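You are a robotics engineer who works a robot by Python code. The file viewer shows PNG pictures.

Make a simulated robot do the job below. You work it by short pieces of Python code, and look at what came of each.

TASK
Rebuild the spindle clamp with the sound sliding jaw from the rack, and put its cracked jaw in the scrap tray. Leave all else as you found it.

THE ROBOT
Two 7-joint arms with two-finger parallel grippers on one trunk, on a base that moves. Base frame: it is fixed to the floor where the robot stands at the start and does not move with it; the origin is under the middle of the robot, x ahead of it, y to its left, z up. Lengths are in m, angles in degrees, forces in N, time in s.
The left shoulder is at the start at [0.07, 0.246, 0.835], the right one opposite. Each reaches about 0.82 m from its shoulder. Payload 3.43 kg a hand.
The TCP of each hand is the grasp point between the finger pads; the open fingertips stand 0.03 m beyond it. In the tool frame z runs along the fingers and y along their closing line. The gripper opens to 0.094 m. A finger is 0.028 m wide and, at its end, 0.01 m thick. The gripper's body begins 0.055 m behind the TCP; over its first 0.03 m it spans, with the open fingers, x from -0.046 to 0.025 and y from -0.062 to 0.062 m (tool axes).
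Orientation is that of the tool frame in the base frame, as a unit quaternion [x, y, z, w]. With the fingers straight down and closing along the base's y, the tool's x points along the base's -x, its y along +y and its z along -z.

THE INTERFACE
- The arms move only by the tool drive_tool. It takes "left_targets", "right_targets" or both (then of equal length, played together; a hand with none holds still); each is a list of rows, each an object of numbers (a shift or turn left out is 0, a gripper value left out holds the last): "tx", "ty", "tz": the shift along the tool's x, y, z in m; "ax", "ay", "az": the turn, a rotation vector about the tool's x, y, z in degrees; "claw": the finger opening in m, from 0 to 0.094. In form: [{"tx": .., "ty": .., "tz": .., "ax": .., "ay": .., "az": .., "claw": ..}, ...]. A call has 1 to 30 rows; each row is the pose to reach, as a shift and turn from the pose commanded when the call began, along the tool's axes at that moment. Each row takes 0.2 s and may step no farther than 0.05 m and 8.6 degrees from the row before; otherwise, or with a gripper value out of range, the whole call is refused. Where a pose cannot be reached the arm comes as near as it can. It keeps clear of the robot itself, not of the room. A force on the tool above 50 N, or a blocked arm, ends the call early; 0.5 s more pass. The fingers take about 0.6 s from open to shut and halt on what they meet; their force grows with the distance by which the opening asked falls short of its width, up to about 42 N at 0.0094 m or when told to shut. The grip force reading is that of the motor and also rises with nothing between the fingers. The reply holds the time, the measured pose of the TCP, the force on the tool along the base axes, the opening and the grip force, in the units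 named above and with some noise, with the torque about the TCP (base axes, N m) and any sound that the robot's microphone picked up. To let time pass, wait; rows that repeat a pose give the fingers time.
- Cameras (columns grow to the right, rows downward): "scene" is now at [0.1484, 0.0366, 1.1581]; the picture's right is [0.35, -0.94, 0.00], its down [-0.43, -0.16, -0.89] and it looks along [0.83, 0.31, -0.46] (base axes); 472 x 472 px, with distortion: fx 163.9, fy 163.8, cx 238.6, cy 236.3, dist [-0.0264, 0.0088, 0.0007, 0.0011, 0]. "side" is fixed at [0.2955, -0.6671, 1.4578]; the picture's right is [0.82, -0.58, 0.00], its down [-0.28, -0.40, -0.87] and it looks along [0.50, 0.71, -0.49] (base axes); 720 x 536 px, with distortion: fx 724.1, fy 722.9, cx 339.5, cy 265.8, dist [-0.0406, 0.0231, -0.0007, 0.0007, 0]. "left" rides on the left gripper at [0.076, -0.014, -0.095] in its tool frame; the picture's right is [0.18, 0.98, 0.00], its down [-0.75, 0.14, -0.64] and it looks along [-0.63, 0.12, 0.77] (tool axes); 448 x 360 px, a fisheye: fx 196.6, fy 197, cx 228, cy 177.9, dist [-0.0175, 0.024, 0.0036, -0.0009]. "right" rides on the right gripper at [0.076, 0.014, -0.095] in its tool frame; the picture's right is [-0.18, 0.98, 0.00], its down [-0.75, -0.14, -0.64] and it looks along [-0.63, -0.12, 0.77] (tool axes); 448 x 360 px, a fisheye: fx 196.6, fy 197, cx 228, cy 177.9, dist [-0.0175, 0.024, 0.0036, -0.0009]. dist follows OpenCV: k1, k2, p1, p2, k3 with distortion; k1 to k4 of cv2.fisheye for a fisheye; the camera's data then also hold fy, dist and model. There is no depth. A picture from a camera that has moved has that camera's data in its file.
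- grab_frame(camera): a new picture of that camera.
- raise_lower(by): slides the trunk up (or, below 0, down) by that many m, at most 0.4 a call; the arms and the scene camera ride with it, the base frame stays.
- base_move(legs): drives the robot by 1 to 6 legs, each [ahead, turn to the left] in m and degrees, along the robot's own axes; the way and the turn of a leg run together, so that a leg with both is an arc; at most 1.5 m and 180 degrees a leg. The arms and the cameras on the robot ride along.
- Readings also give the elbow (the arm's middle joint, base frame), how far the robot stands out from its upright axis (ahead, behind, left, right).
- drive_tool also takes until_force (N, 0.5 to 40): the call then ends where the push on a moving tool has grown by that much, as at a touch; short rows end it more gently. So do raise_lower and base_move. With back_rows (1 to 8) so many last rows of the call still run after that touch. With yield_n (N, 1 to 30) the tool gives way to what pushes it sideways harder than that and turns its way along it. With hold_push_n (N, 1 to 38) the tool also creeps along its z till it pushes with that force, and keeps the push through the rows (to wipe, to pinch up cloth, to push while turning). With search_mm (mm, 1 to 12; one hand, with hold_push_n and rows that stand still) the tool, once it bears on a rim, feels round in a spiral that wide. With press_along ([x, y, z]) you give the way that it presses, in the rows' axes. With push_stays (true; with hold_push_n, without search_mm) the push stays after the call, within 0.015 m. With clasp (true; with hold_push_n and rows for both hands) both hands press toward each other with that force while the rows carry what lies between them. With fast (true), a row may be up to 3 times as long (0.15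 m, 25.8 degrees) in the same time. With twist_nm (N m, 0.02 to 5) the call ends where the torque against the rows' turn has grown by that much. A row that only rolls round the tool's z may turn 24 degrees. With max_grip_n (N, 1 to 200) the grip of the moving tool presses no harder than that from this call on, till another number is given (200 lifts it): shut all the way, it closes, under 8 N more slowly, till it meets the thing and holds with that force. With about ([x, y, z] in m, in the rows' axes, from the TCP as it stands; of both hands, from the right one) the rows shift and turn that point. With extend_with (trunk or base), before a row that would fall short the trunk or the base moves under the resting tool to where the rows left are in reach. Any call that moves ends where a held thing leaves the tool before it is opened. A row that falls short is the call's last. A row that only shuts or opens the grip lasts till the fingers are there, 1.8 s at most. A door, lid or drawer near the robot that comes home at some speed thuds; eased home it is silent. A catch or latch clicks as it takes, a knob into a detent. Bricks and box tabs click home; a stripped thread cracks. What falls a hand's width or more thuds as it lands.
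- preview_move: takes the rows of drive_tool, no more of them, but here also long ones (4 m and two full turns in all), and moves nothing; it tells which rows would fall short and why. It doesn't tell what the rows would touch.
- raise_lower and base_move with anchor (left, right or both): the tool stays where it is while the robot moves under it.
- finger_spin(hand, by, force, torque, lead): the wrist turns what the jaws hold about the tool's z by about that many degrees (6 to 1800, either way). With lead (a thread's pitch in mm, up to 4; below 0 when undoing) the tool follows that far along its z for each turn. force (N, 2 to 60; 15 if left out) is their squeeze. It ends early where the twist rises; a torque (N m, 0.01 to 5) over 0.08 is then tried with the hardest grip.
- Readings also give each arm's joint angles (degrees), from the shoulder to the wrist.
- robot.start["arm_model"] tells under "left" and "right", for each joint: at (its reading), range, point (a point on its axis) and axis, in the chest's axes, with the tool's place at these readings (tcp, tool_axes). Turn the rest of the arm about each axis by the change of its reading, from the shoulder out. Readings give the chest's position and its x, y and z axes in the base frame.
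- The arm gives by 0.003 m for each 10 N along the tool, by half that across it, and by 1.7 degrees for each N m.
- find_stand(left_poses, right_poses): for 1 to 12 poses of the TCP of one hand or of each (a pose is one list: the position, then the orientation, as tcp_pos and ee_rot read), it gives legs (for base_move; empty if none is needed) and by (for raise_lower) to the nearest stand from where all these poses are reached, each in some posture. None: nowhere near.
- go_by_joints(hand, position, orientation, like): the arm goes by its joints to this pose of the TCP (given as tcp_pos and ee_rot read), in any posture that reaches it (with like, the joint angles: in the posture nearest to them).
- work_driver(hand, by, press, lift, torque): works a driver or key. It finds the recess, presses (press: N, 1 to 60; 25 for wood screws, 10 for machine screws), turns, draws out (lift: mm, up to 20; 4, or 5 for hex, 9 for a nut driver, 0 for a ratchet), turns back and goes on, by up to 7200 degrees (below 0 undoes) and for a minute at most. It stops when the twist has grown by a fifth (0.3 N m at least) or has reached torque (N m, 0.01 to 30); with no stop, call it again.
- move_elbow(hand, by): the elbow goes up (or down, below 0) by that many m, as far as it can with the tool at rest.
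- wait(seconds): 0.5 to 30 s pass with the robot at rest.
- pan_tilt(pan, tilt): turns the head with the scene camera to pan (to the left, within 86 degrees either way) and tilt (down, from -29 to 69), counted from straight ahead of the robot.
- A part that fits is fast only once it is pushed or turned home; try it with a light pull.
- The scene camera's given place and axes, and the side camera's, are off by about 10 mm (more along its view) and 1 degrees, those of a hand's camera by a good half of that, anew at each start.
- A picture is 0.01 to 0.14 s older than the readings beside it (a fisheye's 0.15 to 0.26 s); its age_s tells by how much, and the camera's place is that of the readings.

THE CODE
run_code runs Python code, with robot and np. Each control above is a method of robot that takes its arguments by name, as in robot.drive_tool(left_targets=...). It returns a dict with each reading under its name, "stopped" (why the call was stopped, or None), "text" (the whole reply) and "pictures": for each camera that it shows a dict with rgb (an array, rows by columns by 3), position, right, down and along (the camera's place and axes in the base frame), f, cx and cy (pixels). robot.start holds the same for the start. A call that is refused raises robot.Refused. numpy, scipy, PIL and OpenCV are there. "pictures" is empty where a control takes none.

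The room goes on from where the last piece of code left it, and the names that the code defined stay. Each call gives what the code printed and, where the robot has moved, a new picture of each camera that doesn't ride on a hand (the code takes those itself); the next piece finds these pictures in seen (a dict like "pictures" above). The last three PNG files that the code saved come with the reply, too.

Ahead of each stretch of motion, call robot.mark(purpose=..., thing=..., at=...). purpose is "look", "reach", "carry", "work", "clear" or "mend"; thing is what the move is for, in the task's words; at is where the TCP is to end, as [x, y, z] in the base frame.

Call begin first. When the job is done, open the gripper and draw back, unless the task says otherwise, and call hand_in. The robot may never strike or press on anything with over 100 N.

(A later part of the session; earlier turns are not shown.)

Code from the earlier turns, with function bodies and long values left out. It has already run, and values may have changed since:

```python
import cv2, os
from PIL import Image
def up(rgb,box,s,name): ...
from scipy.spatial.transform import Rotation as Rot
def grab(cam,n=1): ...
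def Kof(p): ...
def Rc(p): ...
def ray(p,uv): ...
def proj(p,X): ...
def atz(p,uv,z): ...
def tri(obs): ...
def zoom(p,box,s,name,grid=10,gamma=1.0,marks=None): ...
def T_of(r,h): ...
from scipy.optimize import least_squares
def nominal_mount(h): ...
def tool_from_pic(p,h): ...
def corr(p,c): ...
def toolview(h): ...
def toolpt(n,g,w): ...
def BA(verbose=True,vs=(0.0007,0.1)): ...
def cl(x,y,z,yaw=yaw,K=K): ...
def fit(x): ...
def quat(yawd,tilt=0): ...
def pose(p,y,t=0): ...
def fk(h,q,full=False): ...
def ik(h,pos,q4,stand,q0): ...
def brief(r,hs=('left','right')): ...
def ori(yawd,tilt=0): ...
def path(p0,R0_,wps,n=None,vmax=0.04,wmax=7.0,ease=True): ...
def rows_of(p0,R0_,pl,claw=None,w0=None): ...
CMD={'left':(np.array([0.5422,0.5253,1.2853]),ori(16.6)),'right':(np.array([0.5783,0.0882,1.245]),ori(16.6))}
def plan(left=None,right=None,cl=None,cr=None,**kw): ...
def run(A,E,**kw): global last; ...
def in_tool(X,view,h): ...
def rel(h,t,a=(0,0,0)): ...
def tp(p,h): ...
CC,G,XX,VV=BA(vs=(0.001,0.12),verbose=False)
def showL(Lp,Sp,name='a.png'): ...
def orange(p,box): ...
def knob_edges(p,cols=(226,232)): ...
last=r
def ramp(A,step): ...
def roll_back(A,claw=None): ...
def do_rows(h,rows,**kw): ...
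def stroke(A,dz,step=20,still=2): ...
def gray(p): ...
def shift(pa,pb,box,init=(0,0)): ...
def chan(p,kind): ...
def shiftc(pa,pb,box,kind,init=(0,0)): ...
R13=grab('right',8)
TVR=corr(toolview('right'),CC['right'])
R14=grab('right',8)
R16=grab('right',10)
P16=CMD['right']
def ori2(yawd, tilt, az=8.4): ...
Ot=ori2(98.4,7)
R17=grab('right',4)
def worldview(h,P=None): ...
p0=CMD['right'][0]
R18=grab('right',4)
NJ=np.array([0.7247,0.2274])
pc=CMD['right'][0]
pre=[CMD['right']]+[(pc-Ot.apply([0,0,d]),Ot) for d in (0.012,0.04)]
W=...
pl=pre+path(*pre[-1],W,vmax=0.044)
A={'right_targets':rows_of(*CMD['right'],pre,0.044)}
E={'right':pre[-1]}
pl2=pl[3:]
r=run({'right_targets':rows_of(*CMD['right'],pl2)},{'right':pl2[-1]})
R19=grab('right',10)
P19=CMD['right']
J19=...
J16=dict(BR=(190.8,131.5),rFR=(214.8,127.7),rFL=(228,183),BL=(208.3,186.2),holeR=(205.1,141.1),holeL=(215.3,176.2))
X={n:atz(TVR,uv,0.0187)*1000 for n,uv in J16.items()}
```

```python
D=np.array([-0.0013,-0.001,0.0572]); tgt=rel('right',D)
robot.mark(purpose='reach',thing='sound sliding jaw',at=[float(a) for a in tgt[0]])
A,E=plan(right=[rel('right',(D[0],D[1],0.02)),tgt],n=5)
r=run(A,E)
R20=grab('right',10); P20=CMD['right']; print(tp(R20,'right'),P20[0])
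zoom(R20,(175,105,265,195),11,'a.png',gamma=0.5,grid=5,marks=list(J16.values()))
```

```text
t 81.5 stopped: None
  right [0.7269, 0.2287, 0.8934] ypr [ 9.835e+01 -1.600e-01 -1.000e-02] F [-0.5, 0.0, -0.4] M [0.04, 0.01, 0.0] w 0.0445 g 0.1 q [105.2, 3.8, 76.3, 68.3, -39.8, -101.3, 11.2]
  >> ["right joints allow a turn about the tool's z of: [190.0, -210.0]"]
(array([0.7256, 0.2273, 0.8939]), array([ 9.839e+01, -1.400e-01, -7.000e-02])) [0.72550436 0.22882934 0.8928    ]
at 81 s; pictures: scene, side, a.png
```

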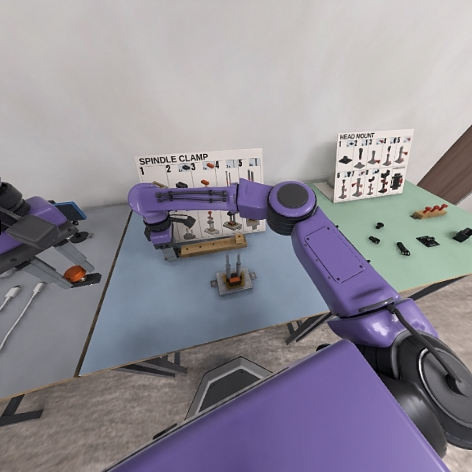

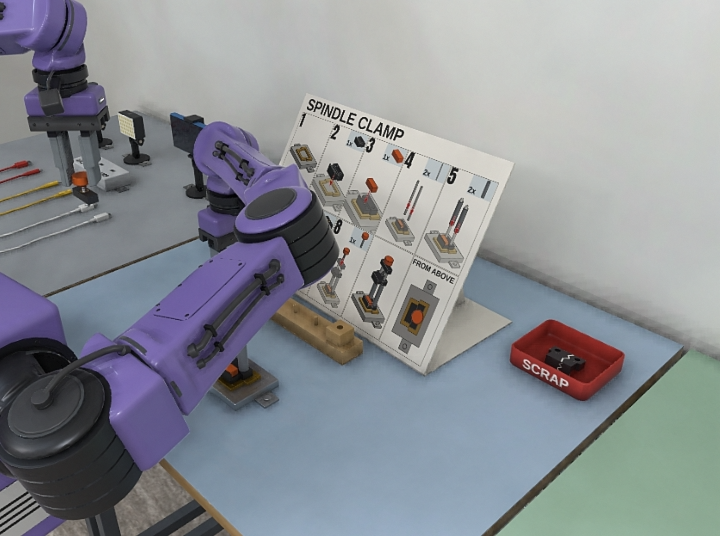

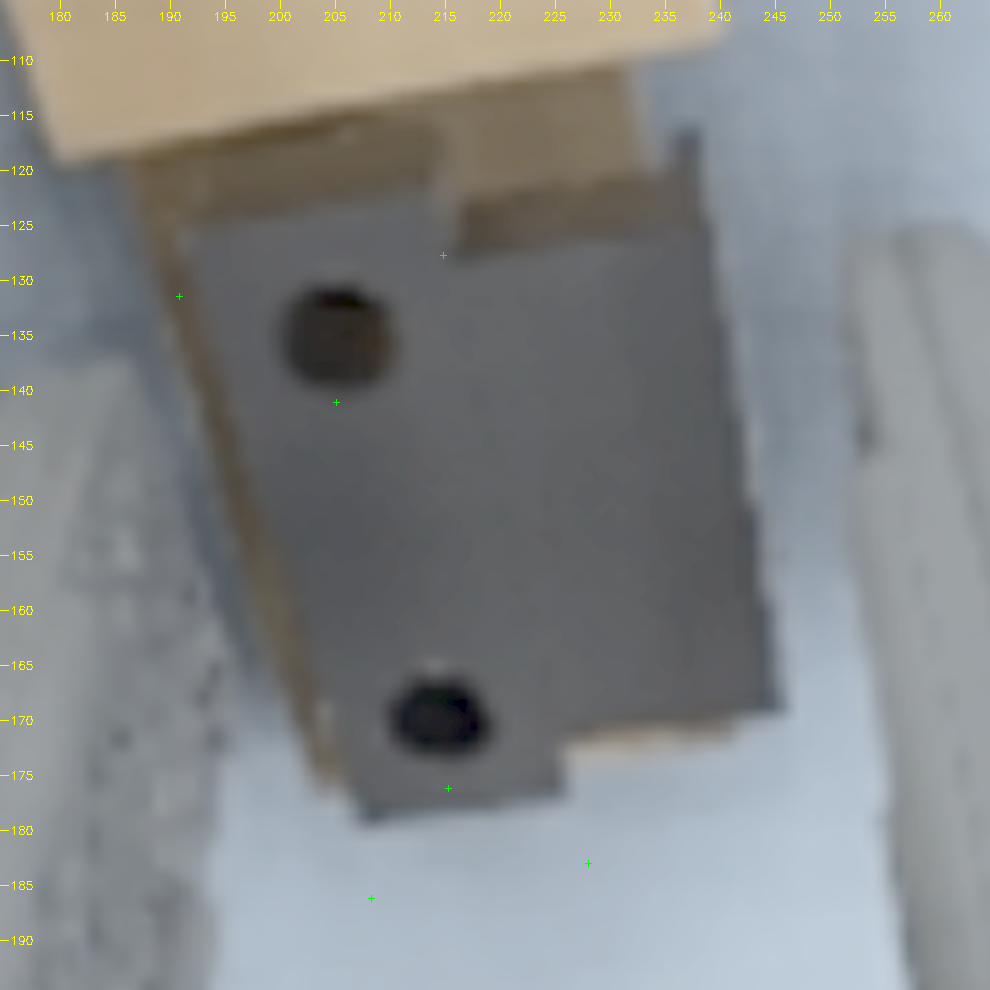

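```python
from scipy.ndimage import map_coordinates, gaussian_filter
def edge_pts(p,view,segs,half=2.0,sig=0.6):
    """segs: list of (id,3xN points, 3xN tangents); returns measured subpixel edge pts + normals"""
    im=gaussian_filter(np.asarray(p['rgb']).astype(float)**1.0,(sig,sig,0)); out=[]
    for X,X2 in segs:
        u=proj(view,X); t=proj(view,X2)-u; t/=np.linalg.norm(t,axis=1)[:,None]; nrm=np.stack([-t[:,1],t[:,0]],1)
        s=np.arange(-half,half+.01,0.1); res=[]
        for ui,ni in zip(u,nrm):
            q=ui+s[:,None]*ni
            f=lambda d: np.stack([map_coordinates(im[...,c],[q[:,1]+d*ni[1],q[:,0]+d*ni[0]],order=3,prefilter=False) for c in range(3)],1)
            g=np.linalg.norm(f(.3)-f(-.3),axis=1); k=g.argmax()
            ok=0<k<len(s)-1 and g[k]>1.5
            res.append((*q[k],*ni,float(ok)))
        out.append(np.array(res))
    return out
def jaw_segs(x,dims,use):
    cx,cy,cz,th=x; hg,hr,yb,yr,yf,lb,lf=dims
    R2_=np.array([[np.cos(th),-np.sin(th)],[np.sin(th),np.cos(th)]])
    def W(a): a=np.array(a); return np.c_[a@R2_.T+[cx,cy],np.full(len(a),cz)]*1e-3
    def line(a,b,n,f0=.12,f1=.88):
        a=np.array(a,float);b=np.array(b,float); t=np.linspace(f0,f1,n)[:,None]; return W(a+t*(b-a)),W(a+(t+.01)*(b-a))
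    def circ(c):
        t=np.linspace(0,2*np.pi,20,endpoint=False); return W(np.c_[c+hr*np.cos(t),hr*np.sin(t)]),W(np.c_[c+hr*np.cos(t+.01),hr*np.sin(t+.01)])
    D={'hR':lambda:circ(hg),'hL':lambda:circ(-hg),'back':lambda:line((lb,yb),(-lb,yb),16),'backL':lambda:line((-12,yb),(-lb,yb),6),'endL':lambda:line((-lb,yb),(-lb,yr),8),'endR':lambda:line((lb,yb),(lb,yr),8),'blkL':lambda:line((-lf,yr),(-lf,yf-5),8,.2,.9),'blkR':lambda:line((lf,yr),(lf,yf-3),8,.2,.9),'front':lambda:line((lf,yf),(-lf,yf),16),'frontR':lambda:line((lf,yf),(13,yf),4,.2,.8)}
    return [D[k]() for k in use]
def fit_jaw(p,x0,dims,use,fixz=False,freedims=False):
    x=np.array(x0,float); d=np.array(dims,float)
    for it in range(3):
        M=edge_pts(p,TVR,jaw_segs(x,d,use),half=2.0 if it<1 else 1.3)
        def f(v):
            xx=v[:4]; dd=v[4:]
            r=[((proj(TVR,S_[0])-m[:,:2])*m[:,2:4]).sum(1)*m[:,4] for S_,m in zip(jaw_segs(xx,dd,use),M)]
            return np.r_[np.concatenate(r),(xx[2]-x0[2])*(100 if fixz else 0.01),(dd-dims)*(0.3 if freedims else 100)]
        s=least_squares(f,np.r_[x,d],loss='soft_l1',f_scale=0.3); x=s.x[:4]; d=s.x[4:]
    return x,d,np.sqrt(np.mean(s.fun**2))
DIM=[15,3.6,-7.5,8,23.7,23.6,18.9]
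x17,DIM2,e=fit_jaw(R17,[-1.6,-8.25,18.7,0],DIM,['hR','hL','backL','endL','endR','blkL','blkR','frontR'],fixz=True,freedims=True); print(x17.round(3),DIM2.round(2),e)
for nm,p,x0,use in [('R16',R16,[-1.6,-8.25,18.7,0],['hR','hL','backL','endL','endR','blkL','blkR']),('R17',R17,[-1.6,-8.25,18.7,0],['hR','hL','backL','endL','endR','blkL','blkR','frontR']),('R18',R18,[-1.6,-8.25,18.7,0],['hR','hL','backL','endL','endR','blkL','blkR','frontR']),('R20',R20,[1.8,-8.8,21,0],['hR','hL','endL','endR','blkL','blkR','front','back']),('R19',R19,[-3,-9.3,78,0],['hR','hL','endL','endR','blkL','blkR','front','back'])]:
    x,d,e=fit_jaw(p,x0,DIM2,use); print(nm,x[:3].round(2),round(np.degrees(x[3]),2),round(e,2))
    if nm=='R20': x20=x
zoom(R20,(175,105,265,195),11,'a.png',gamma=0.5,grid=5,marks=np.vstack([proj(TVR,s_[0]) for s_ in jaw_segs(x20,DIM2,['hR','hL','endL','endR','blkL','blkR','front','back'])]))
```

```text
[-1.793e+00 -8.200e+00  1.870e+01 -1.500e-02] [15.34  3.7  -8.51  8.   24.78 24.29 19.14] 0.29180623044652454
R16 [-2.74 -8.47 20.23] -0.92 0.35
R17 [-1.79 -8.21 18.71] -0.82 0.28
R18 [-1.69 -8.08 18.28] -0.62 0.28
R20 [-2.09 -9.49 27.64] 0.55 0.32
R19 [ -6.11 -10.58  84.75] 0.38 0.21
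at 81 s; pictures: a.png
```

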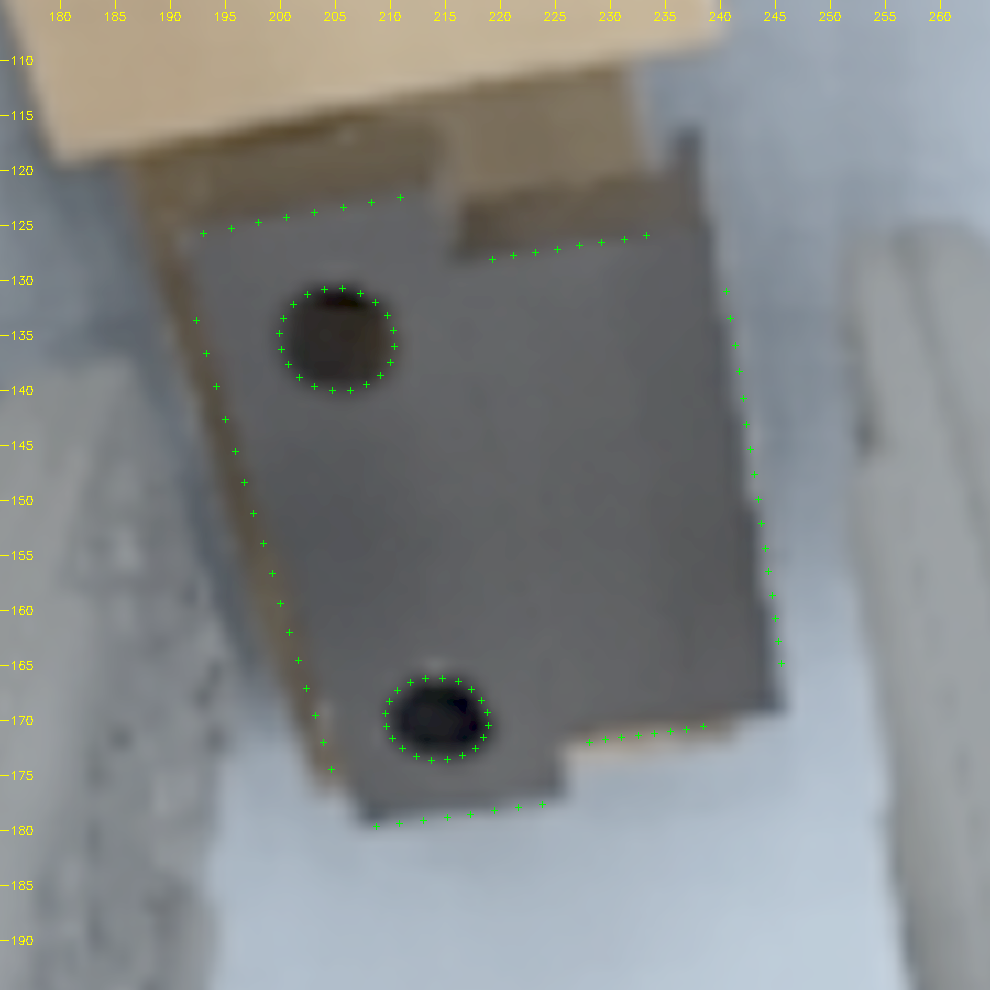

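```python
def lum(p):
    q=dict(p); g=cv2.cvtColor(np.asarray(p['rgb']),cv2.COLOR_RGB2GRAY); q['rgb']=np.dstack([g,g,g]); return q
def fit_multi(items,dims,link,verbose=True):
    # items: (pic,x0,use); link: list of (i,j,dz) known depth differences
    xs=np.array([it[1] for it in items],float); d=np.array(dims,float); n=len(items)
    for it in range(3):
        M=[edge_pts(lum(p),TVR,jaw_segs(x,d,use),half=1.8 if it<1 else 1.2) for (p,_,use),x in zip(items,xs)]
        def f(v):
            X=v[:4*n].reshape(n,4); dd=v[4*n:]; r=[]
            for (p,_,use),x,Mi in zip(items,X,M):
                r+=[((proj(TVR,S_[0])-m[:,:2])*m[:,2:4]).sum(1)*m[:,4] for S_,m in zip(jaw_segs(x,dd,use),Mi)]
            r.append([(X[i,2]-X[j,2]-dz)*5 for i,j,dz in link]); r.append((dd-dims)*0.05)
            return np.concatenate(r)
        s=least_squares(f,np.r_[xs.ravel(),d],loss='soft_l1',f_scale=0.3); xs=s.x[:4*n].reshape(n,4); d=s.x[4*n:]
    if verbose:
        for x in xs: print(x[:3].round(2),round(np.degrees(x[3]),2))
        print('dims',d.round(2),'rms',np.sqrt(np.mean(s.fun**2)).round(2))
    return xs,d
U1=['hR','hL','endL','endR','blkR','front']; U2=['hR','hL','endL','endR','blkL','blkR']; U3=['endR','blkL','blkR','front']
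xs,DIM3=fit_multi([(R19,[-3,-9.3,78,0],U1),(R20,[1.8,-8.8,21,0],U1),(R16,[-1.6,-8.25,18.7,0],U2),(R17,[-1.6,-8.25,18.7,0],U2),(R14,[-0.6,-6.1,19.1,0],U3),(R13,[-0.4,-11,76.6,0],U3)],DIM,[(0,1,57.2),(5,4,57.5),(2,3,0)])
```

```text
[ -6.92 -10.77  86.49] 0.51
[-3.07 -9.72 29.28] 0.4
[-3.58 -8.79 21.46] -0.55
[-3.54 -8.85 21.44] -1.08
[-4.46 -6.84 24.82] 0.18
[ -3.14 -11.9   82.32] 1.11
dims [ 15.63   3.71 -12.31  11.38  24.74  24.65  19.46] rms 0.28
at 81 s; pictures: none, as the robot has not moved
```

```python
ps=[robot.grab_frame(camera='right')['pictures']['right'] for i in range(4)]
print([p['age_s'] for p in ps],R20['age_s'])
for p in ps: print(shift(R20,p,(200,128,250,182)))
R20b=grab('right',10)
xs,_=fit_multi([(R20b,[1.8,-8.8,21,0],U1),(R17,[-1.6,-8.25,18.7,0],U2)],DIM,[])
for nm,p,P in(('R19',R19,P19),('R20',R20,P20)):
    wv=worldview('right',P); print(nm,proj(wv,[XX['hole1'],XX['hole2'],XX['jawh2'],XX['jawh1']]).round(1).tolist())
zoom(R20b,(150,20,300,200),5.5,'a.png',gamma=0.7,grid=10)
```

```text
[0.175, 0.175, 0.175, 0.175] 0.175
(0.0, -0.0, 1.0)
(-0.0, -0.0, 1.0)
(-0.01, -0.0, 1.0)
(0.01, 0.0, 1.0)
[ 0.99 -8.22 22.53] 0.42
[ 1.57 -6.99 13.28] -0.53
dims [14.73  3.56 -9.67  9.28 23.37 23.37 18.52] rms 0.23
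R19 [[210.3, 71.6], [199.0, 21.7], [211.7, 108.8], [218.0, 136.9]]
R20 [[203.2, 83.5], [185.6, 9.8], [206.3, 135.7], [215.6, 171.2]]
at 81 s; pictures: a.png
```

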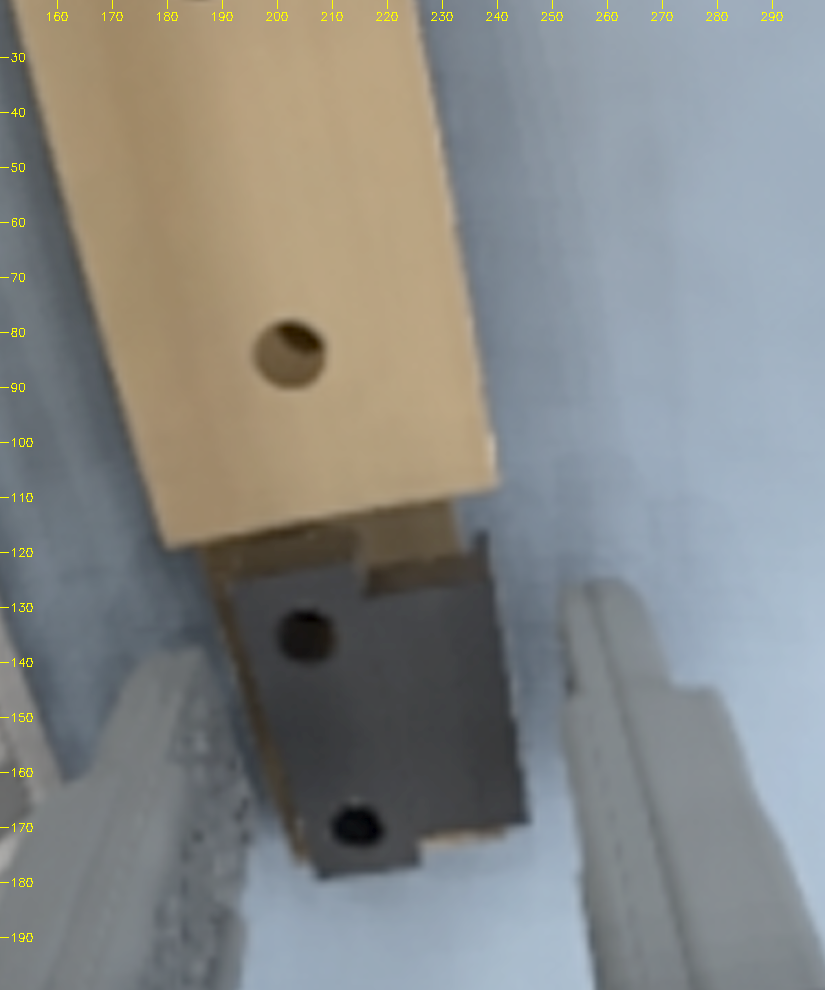

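```python
r=do_rows('right',[dict(claw=0.040),dict(claw=0.040)])
R21=grab('right',10); print(tp(R21,'right'),shift(R20,R21,(200,128,245,182)))
xs,_=fit_multi([(R21,[1.8,-8.8,21,0],U1),(R17,[-1.6,-8.25,18.7,0],U2),(R16,[-1.6,-8.25,18.7,0],U2)],DIM,[(1,2,0)])
zoom(R21,(165,70,275,195),8,'a.png',gamma=0.5,grid=5,marks=list(J16.values()))
```

```text
t 82.0 stopped: None
  right [0.7268, 0.2288, 0.8931] ypr [ 9.835e+01 -1.600e-01 -1.000e-02] F [-0.1, 0.1, 0.0] M [0.0, 0.0, 0.0] w 0.0406 g 0.1 q [105.2, 3.8, 76.3, 68.3, -39.8, -101.3, 11.2]
  >> ["right joints allow a turn about the tool's z of: [190.0, -210.0]"]
(array([0.7256, 0.2274, 0.8936]), array([ 9.839e+01, -1.200e-01, -6.000e-02])) (0.35, 2.48, 0.99)
[ 2.21 -7.57 17.29] 0.19
[ 1.79 -6.92 12.94] -0.59
[ 1.82 -6.75 12.97] 0.62
dims [ 14.49   3.48 -11.24  10.31  23.01  22.97  18.77] rms 0.26
at 82 s; pictures: scene, side, a.png
```

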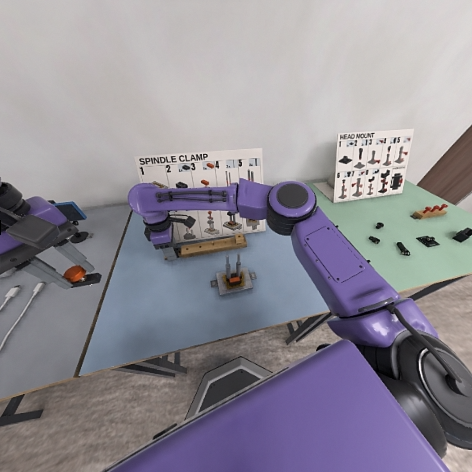

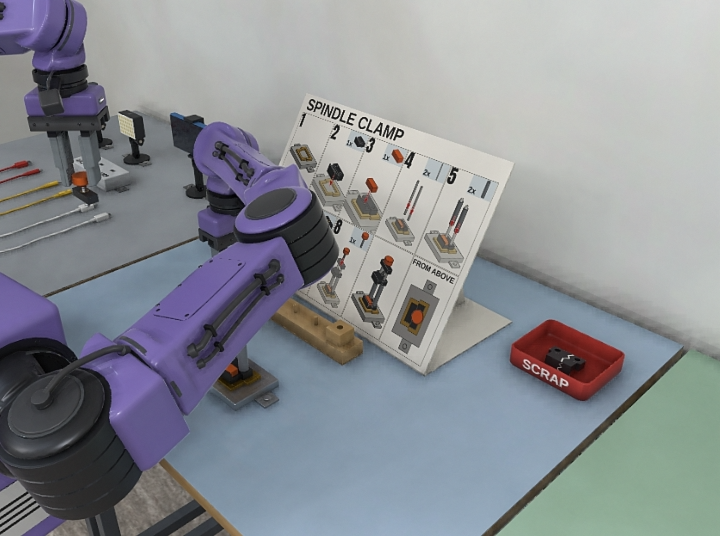

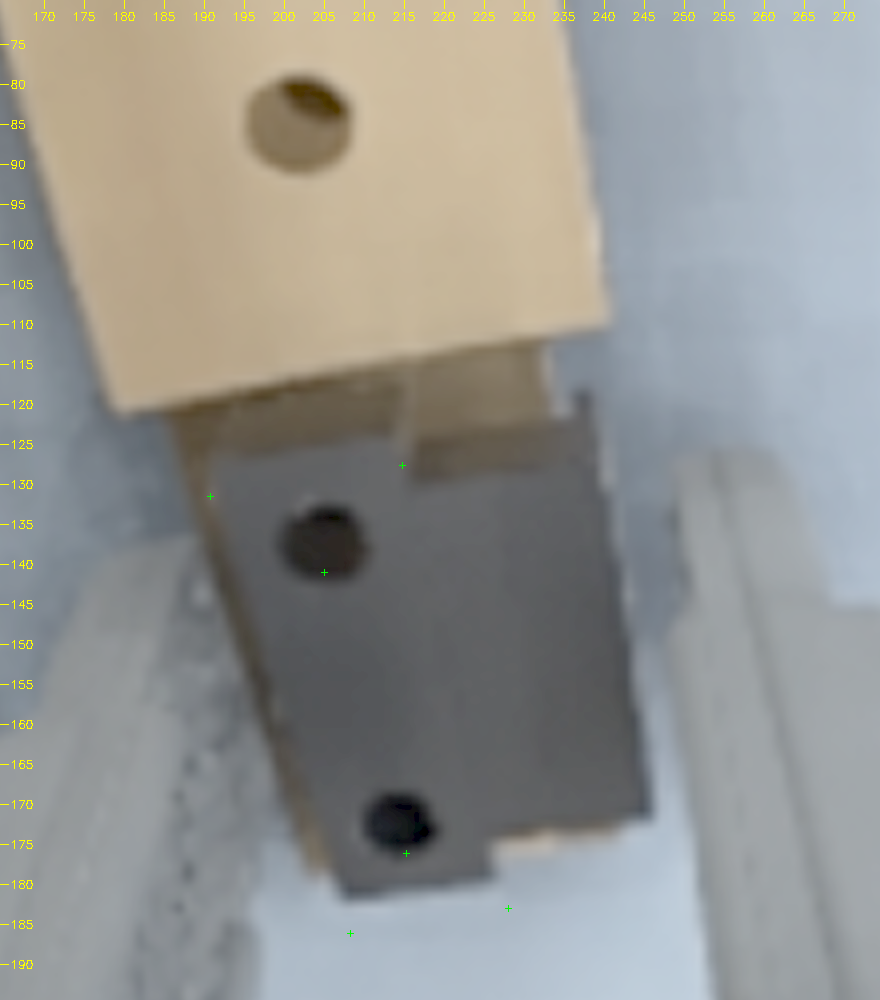

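```python
r=do_rows('right',[dict(claw=0.0),dict(claw=0.0),dict(claw=0.0)],max_grip_n=28)
R22=grab('right',10); P22=CMD['right']
zoom(R22,(165,70,275,195),8,'a.png',gamma=0.5,grid=5,marks=list(J16.values()))
print(shift(R21,R22,(196,75,212,95)),shift(R21,R22,(200,128,238,182)))
```

```text
t 83.2 stopped: None
  right [0.7266, 0.2292, 0.8937] ypr [ 9.835e+01 -7.000e-02 -9.000e-02] F [0.1, 0.2, 0.4] M [-0.01, 0.0, 0.0] w 0.031 g 24.7 q [105.3, 3.6, 76.2, 68.1, -39.7, -101.3, 11.2]
  >> ["right joints allow a turn about the tool's z of: [190.0, -210.0]"]
(-0.39, -0.76, 0.996) (0.8, -0.5, 0.957)
at 83 s; pictures: scene, side, a.png
```

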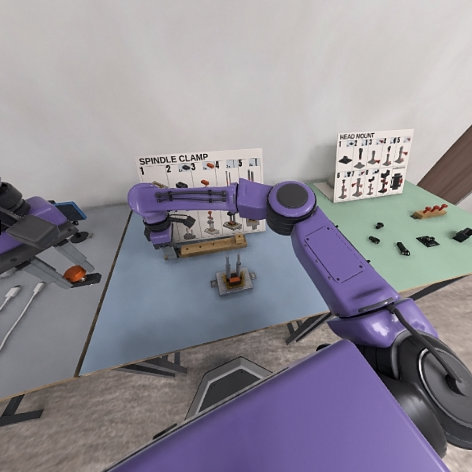

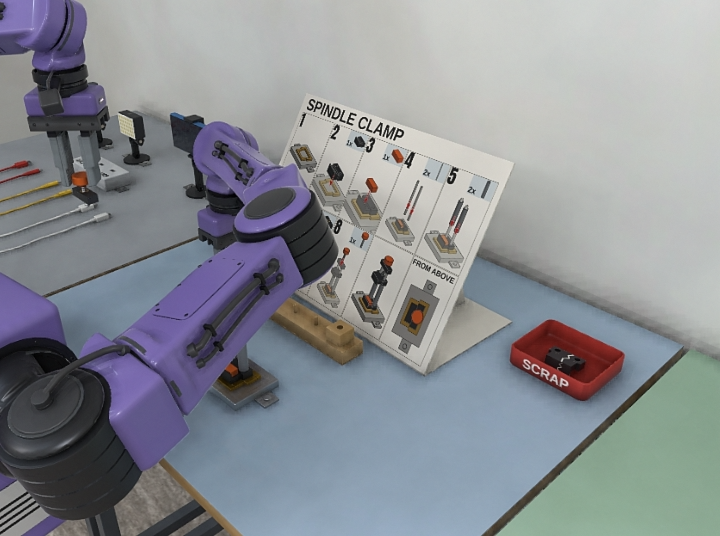

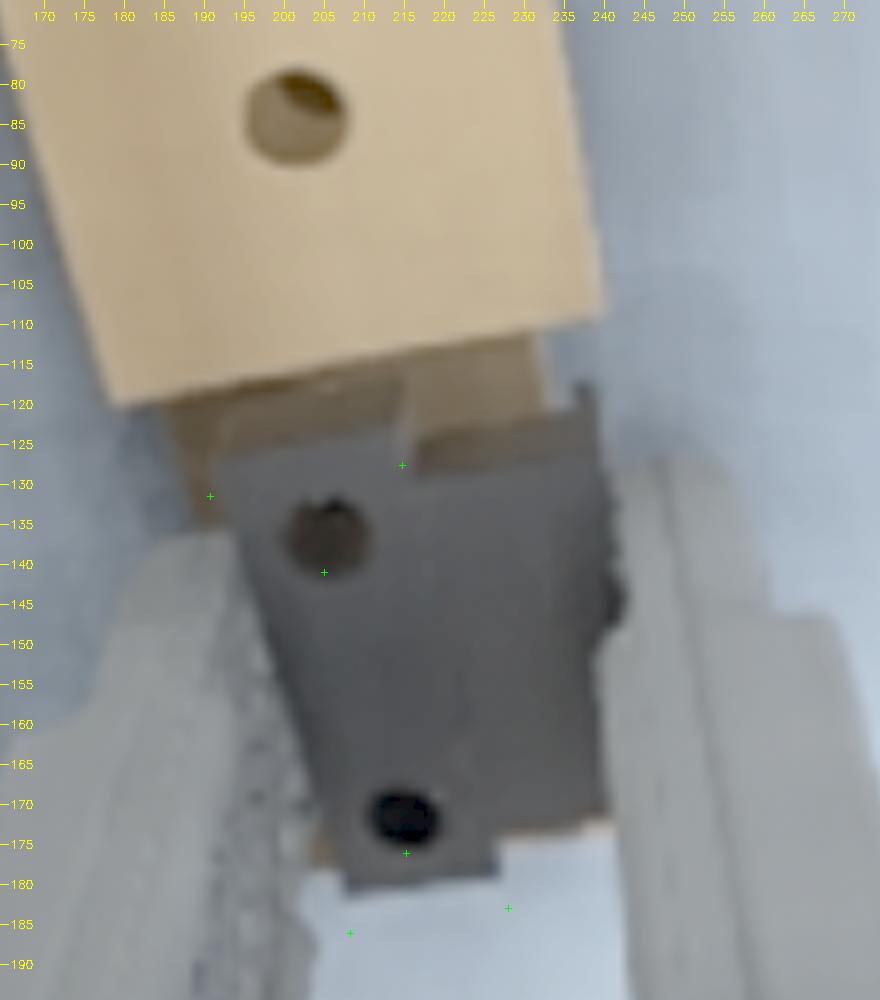

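```python
Tg=P16[0]+[0,0,0.012]
robot.mark(purpose='carry',thing='sound sliding jaw',at=[float(a) for a in Tg])
p0=CMD['right'][0]
pre=[(p0+[0,0,0.008],CMD['right'][1]),(p0+[0,0,0.03],CMD['right'][1])]
W=[((0.705,0.19,0.995),ori(98.3)),((0.64,0.08,1.04),P16[1]),(Tg+[0.002,0.004,0.012],P16[1]),(Tg,P16[1])]
pl=pre+path(*pre[-1],W,vmax=0.036); pl+=[pl[-1]]
print([a[0].round(3).tolist() for a in pl])
r=run({'right_targets':rows_of(*CMD['right'],pl)},{'right':pl[-1]})
R23=grab('right',12); S23=grab('side',6); P23=CMD['right']; print(tp(R23,'right'),P23[0])
Image.fromarray(np.hstack([zoom(p,(175,60,265,195),8,None,gamma=0.55,grid=5) for p in(R16,R23)])).save('a.png')
```

```text
[[0.726, 0.229, 0.901], [0.726, 0.229, 0.923], [0.723, 0.223, 0.94], [0.715, 0.209, 0.971], [0.704, 0.189, 0.996], [0.69, 0.164, 1.014], [0.674, 0.137, 1.027], [0.657, 0.108, 1.036], [0.64, 0.079, 1.04], [0.622, 0.05, 1.037], [0.609, 0.03, 1.03], [0.607, 0.025, 1.017], [0.607, 0.025, 1.017]]
t 86.1 stopped: None
  right [0.6061, 0.0238, 1.0163] ypr [ 9.835e+01 -7.000e-02 -9.000e-02] F [0.2, -0.5, -0.1] M [0.03, 0.03, 0.0] w 0.031 g 24.5 q [130.2, 45.4, 79.8, 121.2, -20.0, -112.2, 28.7]
  >> ["right joints allow a turn about the tool's z of: [180.0, -250.0]"]
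(array([0.6055, 0.0233, 1.0176]), array([ 9.841e+01, -5.000e-02, -1.100e-01])) [0.60700889 0.02505237 1.0175    ]
at 86 s; pictures: scene, side, a.png
```

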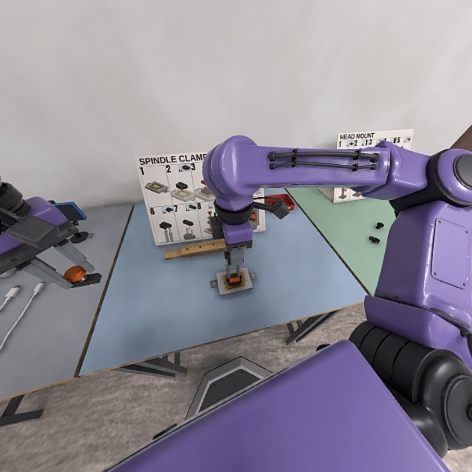

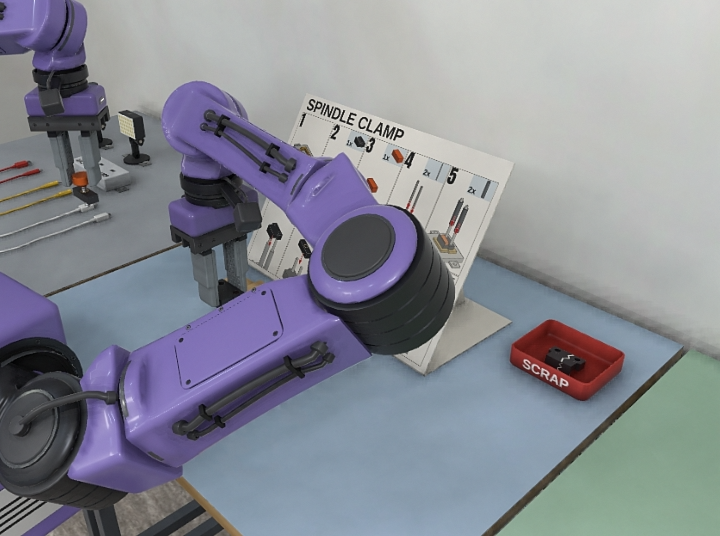

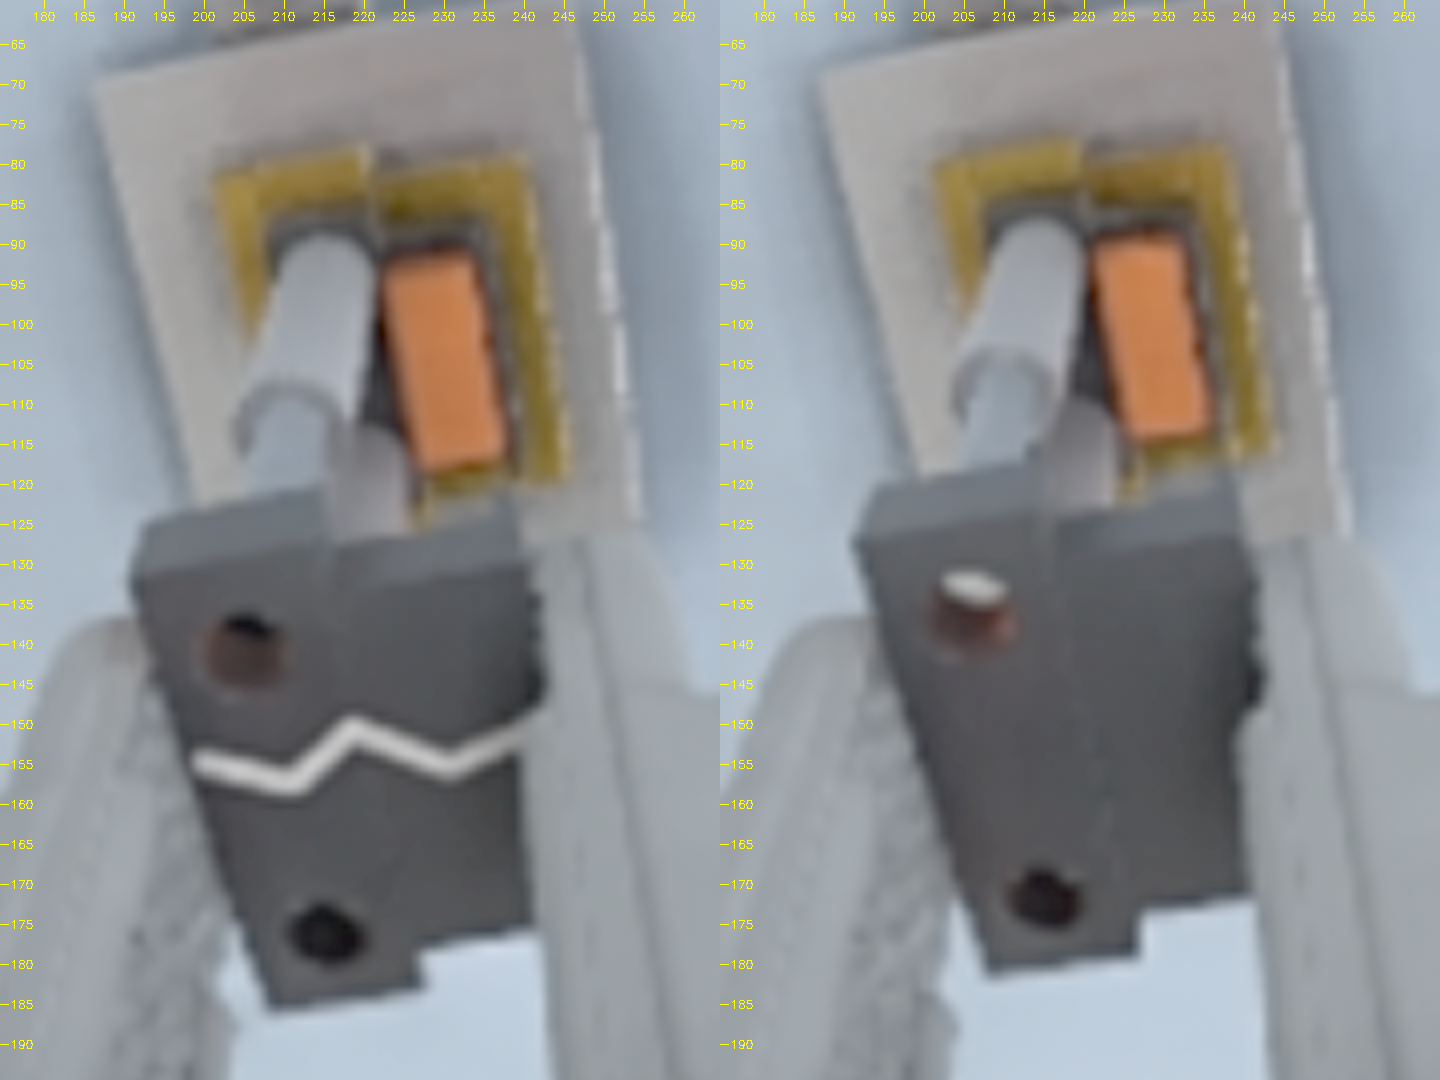

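```python
def cam_shift(ref,cur,tv,feats,zref,t0,rs=0.15,verbose=True):
    """feats: (u,v,world z,half). returns tool shift (m, ref tool axes) and turn (deg) of cur against ref"""
    Xs=np.array([atz(tv,(u,v),zref-z) for u,v,z,h in feats])
    def pr(x): return proj(tv,Rot.from_rotvec(np.radians(x[3:])).inv().apply(Xs-x[:3]*1e-3))
    x=np.r_[np.array(t0)*1e3,0,0,0]
    for it in range(2):
        m=[]
        for (u,v,z,h),X in zip(feats,Xs):
            # warp the current picture onto the reference patch through the plane of the feature
            uu,vv=np.meshgrid(np.arange(u-h-3,u+h+4),np.arange(v-h-3,v+h+4))
            n=cv2.fisheye.undistortPoints(np.stack([uu,vv],-1).reshape(-1,1,2).astype(float),Kof(tv),np.array(tv['dist'],float))[:,0]
            d=np.c_[n,np.ones(len(n))]@Rc(tv).T; o=np.array(tv['position']); P_=o+d*((X[2]-o[2])/d[:,2])[:,None]
            q=proj(tv,Rot.from_rotvec(np.radians(x[3:])).inv().apply(P_-x[:3]*1e-3))
            b=map_coordinates(gray(cur),[q[:,1],q[:,0]],order=3).reshape(uu.shape).astype(np.float32)
            a=gray(ref)[v-h:v+h+1,u-h:u+h+1].copy()
            W=np.array([[1,0,3],[0,1,3]],np.float32)
            try: cc,W=cv2.findTransformECC(a,b,W,cv2.MOTION_TRANSLATION,(3,100,1e-5),None,1); m.append((W[0,2]-3,W[1,2]-3,cc))
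            except Exception: m.append((0,0,0))
        m=np.array(m); tgt=pr(x)+m[:,:2]; w=(m[:,2]>0.85)*1.0
        s=least_squares(lambda y:np.r_[((pr(y)-tgt)*w[:,None]).ravel()/0.15,y[3:]/np.array([rs,rs,2*rs])],x,loss='soft_l1'); x=s.x
    if verbose: print('cc',m[:,2].round(2),'res',(s.fun[:-3].reshape(-1,2)*0.15).round(2).tolist())
    return x
FR_=[(187,71,0.861,5),(203,82,0.866,5),(239,80,0.866,5),(223,93,0.883,4),(233,92,0.883,4),(236,116,0.883,3),(211,110,0.937,6),(215,90,0.875,4),(243,49,0.861,5),(205,47,0.856,7)]
x=cam_shift(R16,R23,TVR,FR_,1.005,(0,0,-0.012)); print('hand now against R16',x.round(2))
U4=['hL','endL','endR','blkL','blkR']
xs,d=fit_multi([(R23,[0,-8.3,21.5,0],U2),(R22,[0,-8.3,21.5,0],['hR','hL','endL','endR','blkR']),(R16,[-1.8,-8.25,19,0],U2),(R17,[-1.8,-8.25,19,0],U2)],DIM,[(0,1,0),(2,3,0)])
for dz in (2,3,4):
    x_,_,_=fit_jaw(lum(R16),[-1.8,-8.25,19,0],d*15/d[0],U2,fixz=True); y_,_,_=fit_jaw(lum(R23),[0,-8.25,19+dz,0],d*15/d[0],U2,fixz=True); print(dz,(y_-x_)[:3].round(2),np.degrees([x_[3],y_[3]]).round(2))
zoom(R23,(170,35,270,135),9,'a.png',gamma=0.7,grid=5)
```

```text
cc [0.94 0.97 0.94 0.98 0.98 0.96 0.94 0.99 0.99 0.97] res [[-0.47, 0.01], [-0.29, -0.24], [0.02, -0.07], [0.45, 0.28], [-0.24, 0.24], [0.33, -0.12], [-0.02, -0.05], [0.3, 0.05], [-0.95, 0.28], [0.26, -0.19]]
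hand now against R16 [  0.14   2.   -12.65   0.05   0.    -0.08]
[ 5.6  -5.77 12.82] 1.25
[ 5.45 -6.14 12.84] 0.15
[ 4.57 -5.86  8.97] 0.15
[ 4.32 -6.01  8.95] -0.45
dims [ 14.     3.33 -11.28  10.51  23.64  22.12  17.68] rms 0.26
2 [2.43 0.68 2.  ] [-0.55  0.94]
3 [1.86 0.47 3.  ] [-0.55  0.93]
4 [1.31 0.24 4.  ] [-0.55  0.93]
at 86 s; pictures: a.png
```

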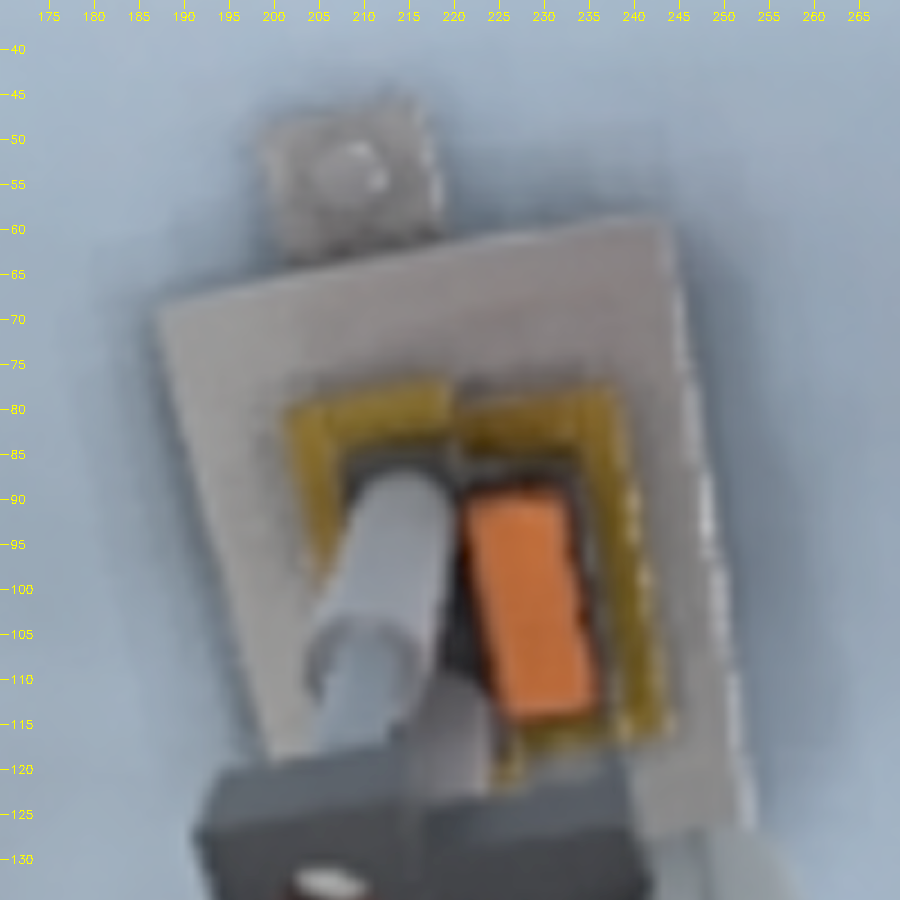

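```python
rows=[dict(tx=-0.0009,ty=-0.0003,tz=0.001)]+[dict(tx=-0.0017,ty=-0.0006,tz=0.002)]*3
r=do_rows('right',rows)
R24=grab('right',12); P24=CMD['right']; print(tp(R24,'right'),P24[0])
FR_=[(187,71,0.861,5),(203,82,0.866,5),(239,80,0.866,5),(223,93,0.883,4),(233,92,0.883,4),(236,116,0.883,3),(211,110,0.937,6),(215,90,0.875,4),(245,61,0.861,5),(209,55,0.856,6)]
x=cam_shift(R16,R24,TVR,FR_,1.005,(-0.0017,0,-0.0105)); print('hand now against R16',x.round(2))
x=cam_shift(R16,R23,TVR,FR_,1.005,(0,0.002,-0.0125)); print('before',x.round(2))
Image.fromarray(np.hstack([zoom(p,(175,90,255,195),10,None,gamma=0.55,grid=5) for p in(R16,R24)])).save('a.png')
```

```text
t 86.9 stopped: None
  right [0.6064, 0.0257, 1.0151] ypr [ 9.835e+01 -7.000e-02 -9.000e-02] F [-0.2, 0.8, 0.8] M [-0.04, 0.02, 0.0] w 0.031 g 24.8 q [129.8, 44.8, 79.7, 120.9, -20.5, -111.7, 28.5]
  >> ["right joints allow a turn about the tool's z of: [180.0, -250.0]"]
(array([0.6059, 0.0246, 1.0139]), array([ 9.835e+01, -7.000e-02, -3.000e-02])) [0.60735411 0.02682178 1.0155    ]
cc [0.96 0.97 0.91 0.98 0.99 0.99 0.98 0.99 0.94 0.97] res [[-0.37, -0.06], [-0.04, 0.0], [-0.34, -0.24], [0.37, 0.15], [0.03, -0.12], [-0.0, -0.03], [-0.02, 0.05], [0.34, 0.08], [-0.19, 0.2], [0.38, -0.07]]
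hand now against R16 [ -1.17   1.25 -10.29   0.04   0.08  -0.07]
cc [0.94 0.97 0.94 0.97 0.98 0.97 0.94 0.99 0.92 0.94] res [[-0.33, -0.03], [-0.27, -0.25], [-0.03, 0.04], [0.42, 0.3], [-0.35, 0.28], [0.14, -0.15], [-0.01, -0.08], [0.28, 0.06], [-0.07, -0.25], [0.23, 0.17]]
before [  0.4    2.17 -13.38   0.04  -0.02  -0.33]
at 87 s; pictures: scene, side, a.png
```

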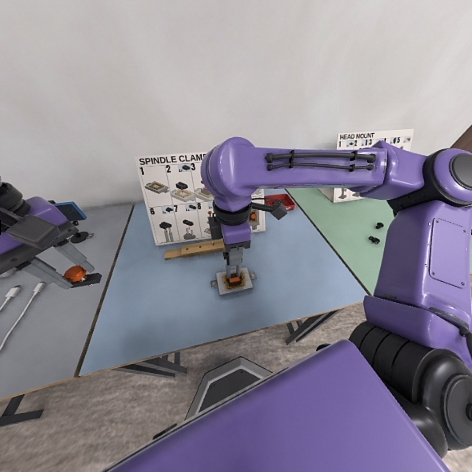

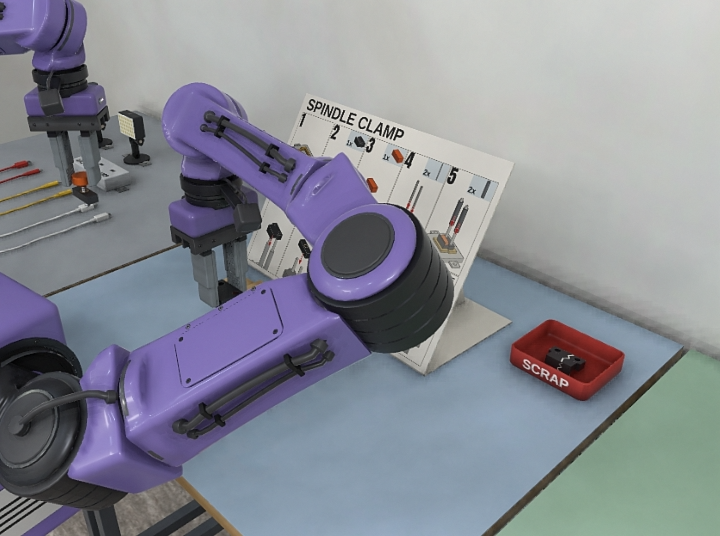

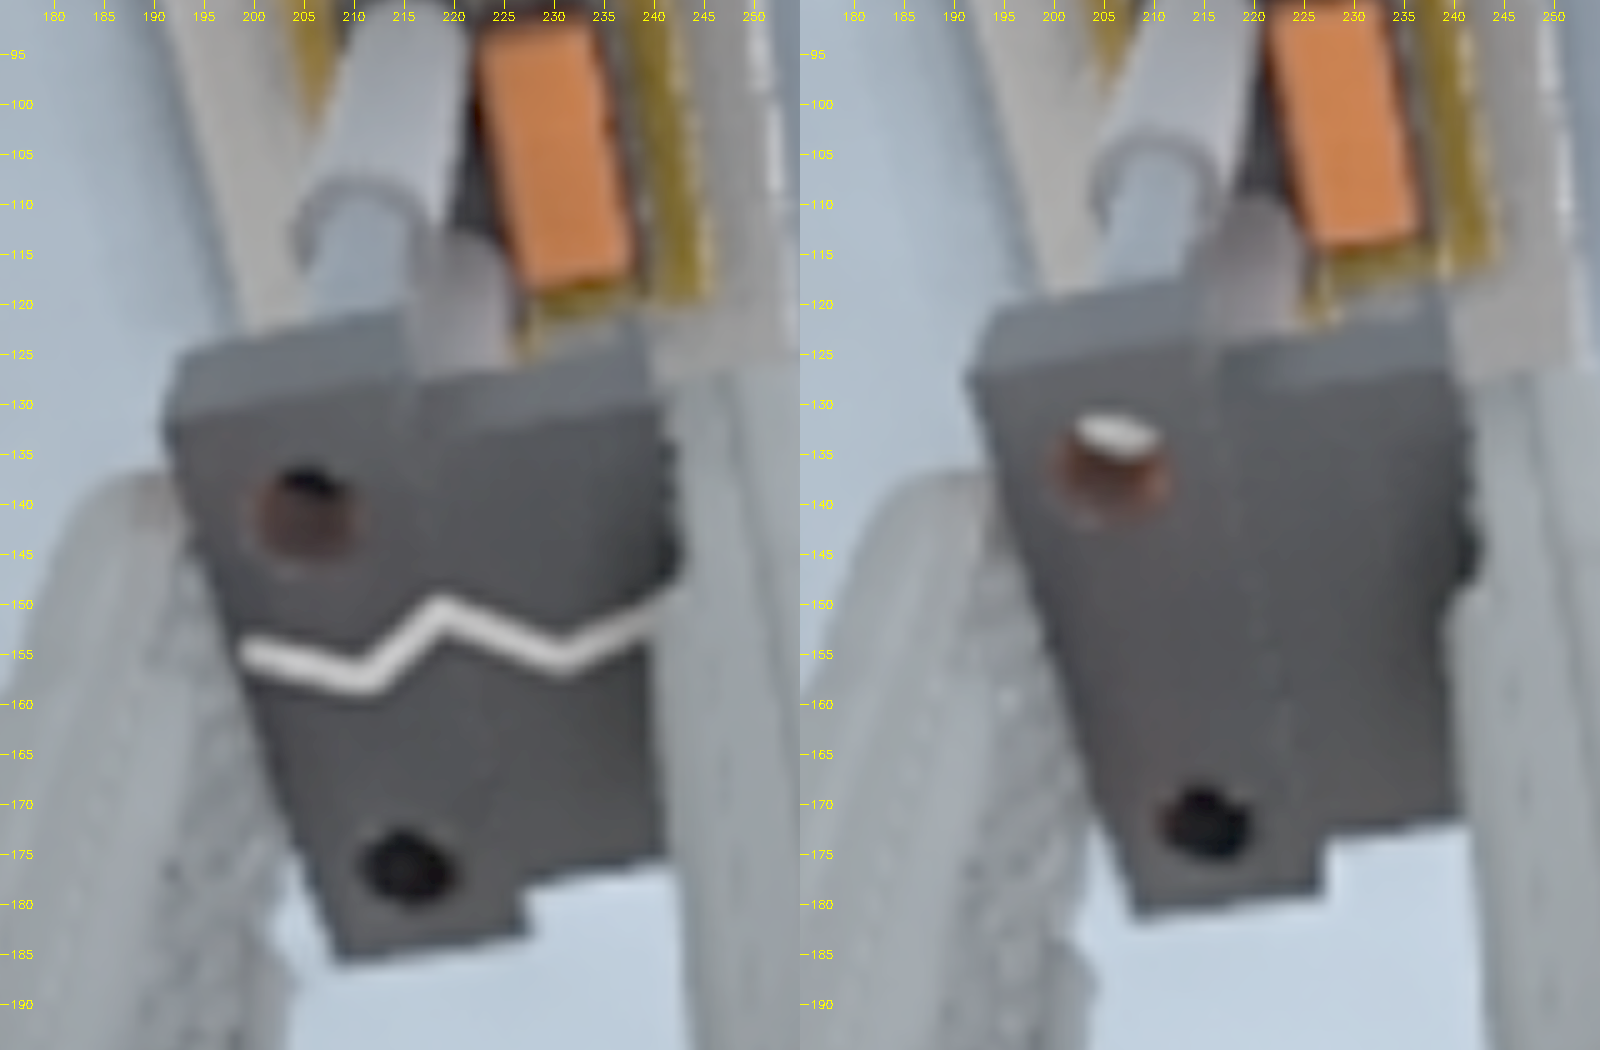

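```python
robot.mark(purpose='carry',thing='sound sliding jaw',at=[0.6085,0.0268,0.971])
c=dict(tx=-0.0003,ty=-0.0015)
rows=[dict(c,tz=0.0),dict(c,tz=0.001)]+[dict(c,tz=0.001+0.0015*i) for i in range(1,7)]
P24b=rel('right',(c['tx'],c['ty'],0))
r=do_rows('right',rows,until_force=3)
R25=grab('right',12); print(tp(R25,'right'),CMD['right'][0])
x=cam_shift(R16,R25,TVR,FR_,1.005,(-0.0015,0,-(r['right_tcp_pos'][2]-1.005))); print('hand now against R16',x.round(2))
Image.fromarray(np.hstack([zoom(p,(175,90,255,195),10,None,gamma=0.55,grid=5) for p in(R16,R25)])).save('a.png')
```

```text
t 88.4 stopped: stopped in row 5 (right hand): the force on the tool changed by as much as was asked; the commanded pose now lies on the row's line, as far along as the tool got
  right [0.6094, 0.0256, 1.0137] ypr [98.35  0.    0.  ] F [-0.9, -2.8, 1.1] M [-0.09, -0.05, 0.01] w 0.031 g 25.0 q [129.8, 44.4, 79.4, 120.4, -20.7, -111.6, 28.3]
  >> ["right joints allow a turn about the tool's z of: [180.0, -250.0]", "stopped in row 5 (right hand): the force on the tool changed by as much as was asked; the commanded pose now lies on the row's line, as far along as the tool got"]
(array([0.6077, 0.0268, 1.0148]), array([9.836e+01, 0.000e+00, 5.000e-02])) [0.6094 0.0256 1.0137]
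cc [0.91 0.96 0.96 0.99 0.99 0.98 0.89 1.   0.96 0.97] res [[-0.25, -0.29], [-0.02, 0.53], [-0.19, 0.09], [0.26, -0.08], [-0.53, -0.24], [-0.02, 0.18], [0.07, -0.04], [0.21, 0.2], [-0.06, -0.1], [0.37, 0.01]]
hand now against R16 [-1.2  -0.46 -9.59  0.15 -0.05  0.07]
at 88 s; pictures: scene, side, a.png
```

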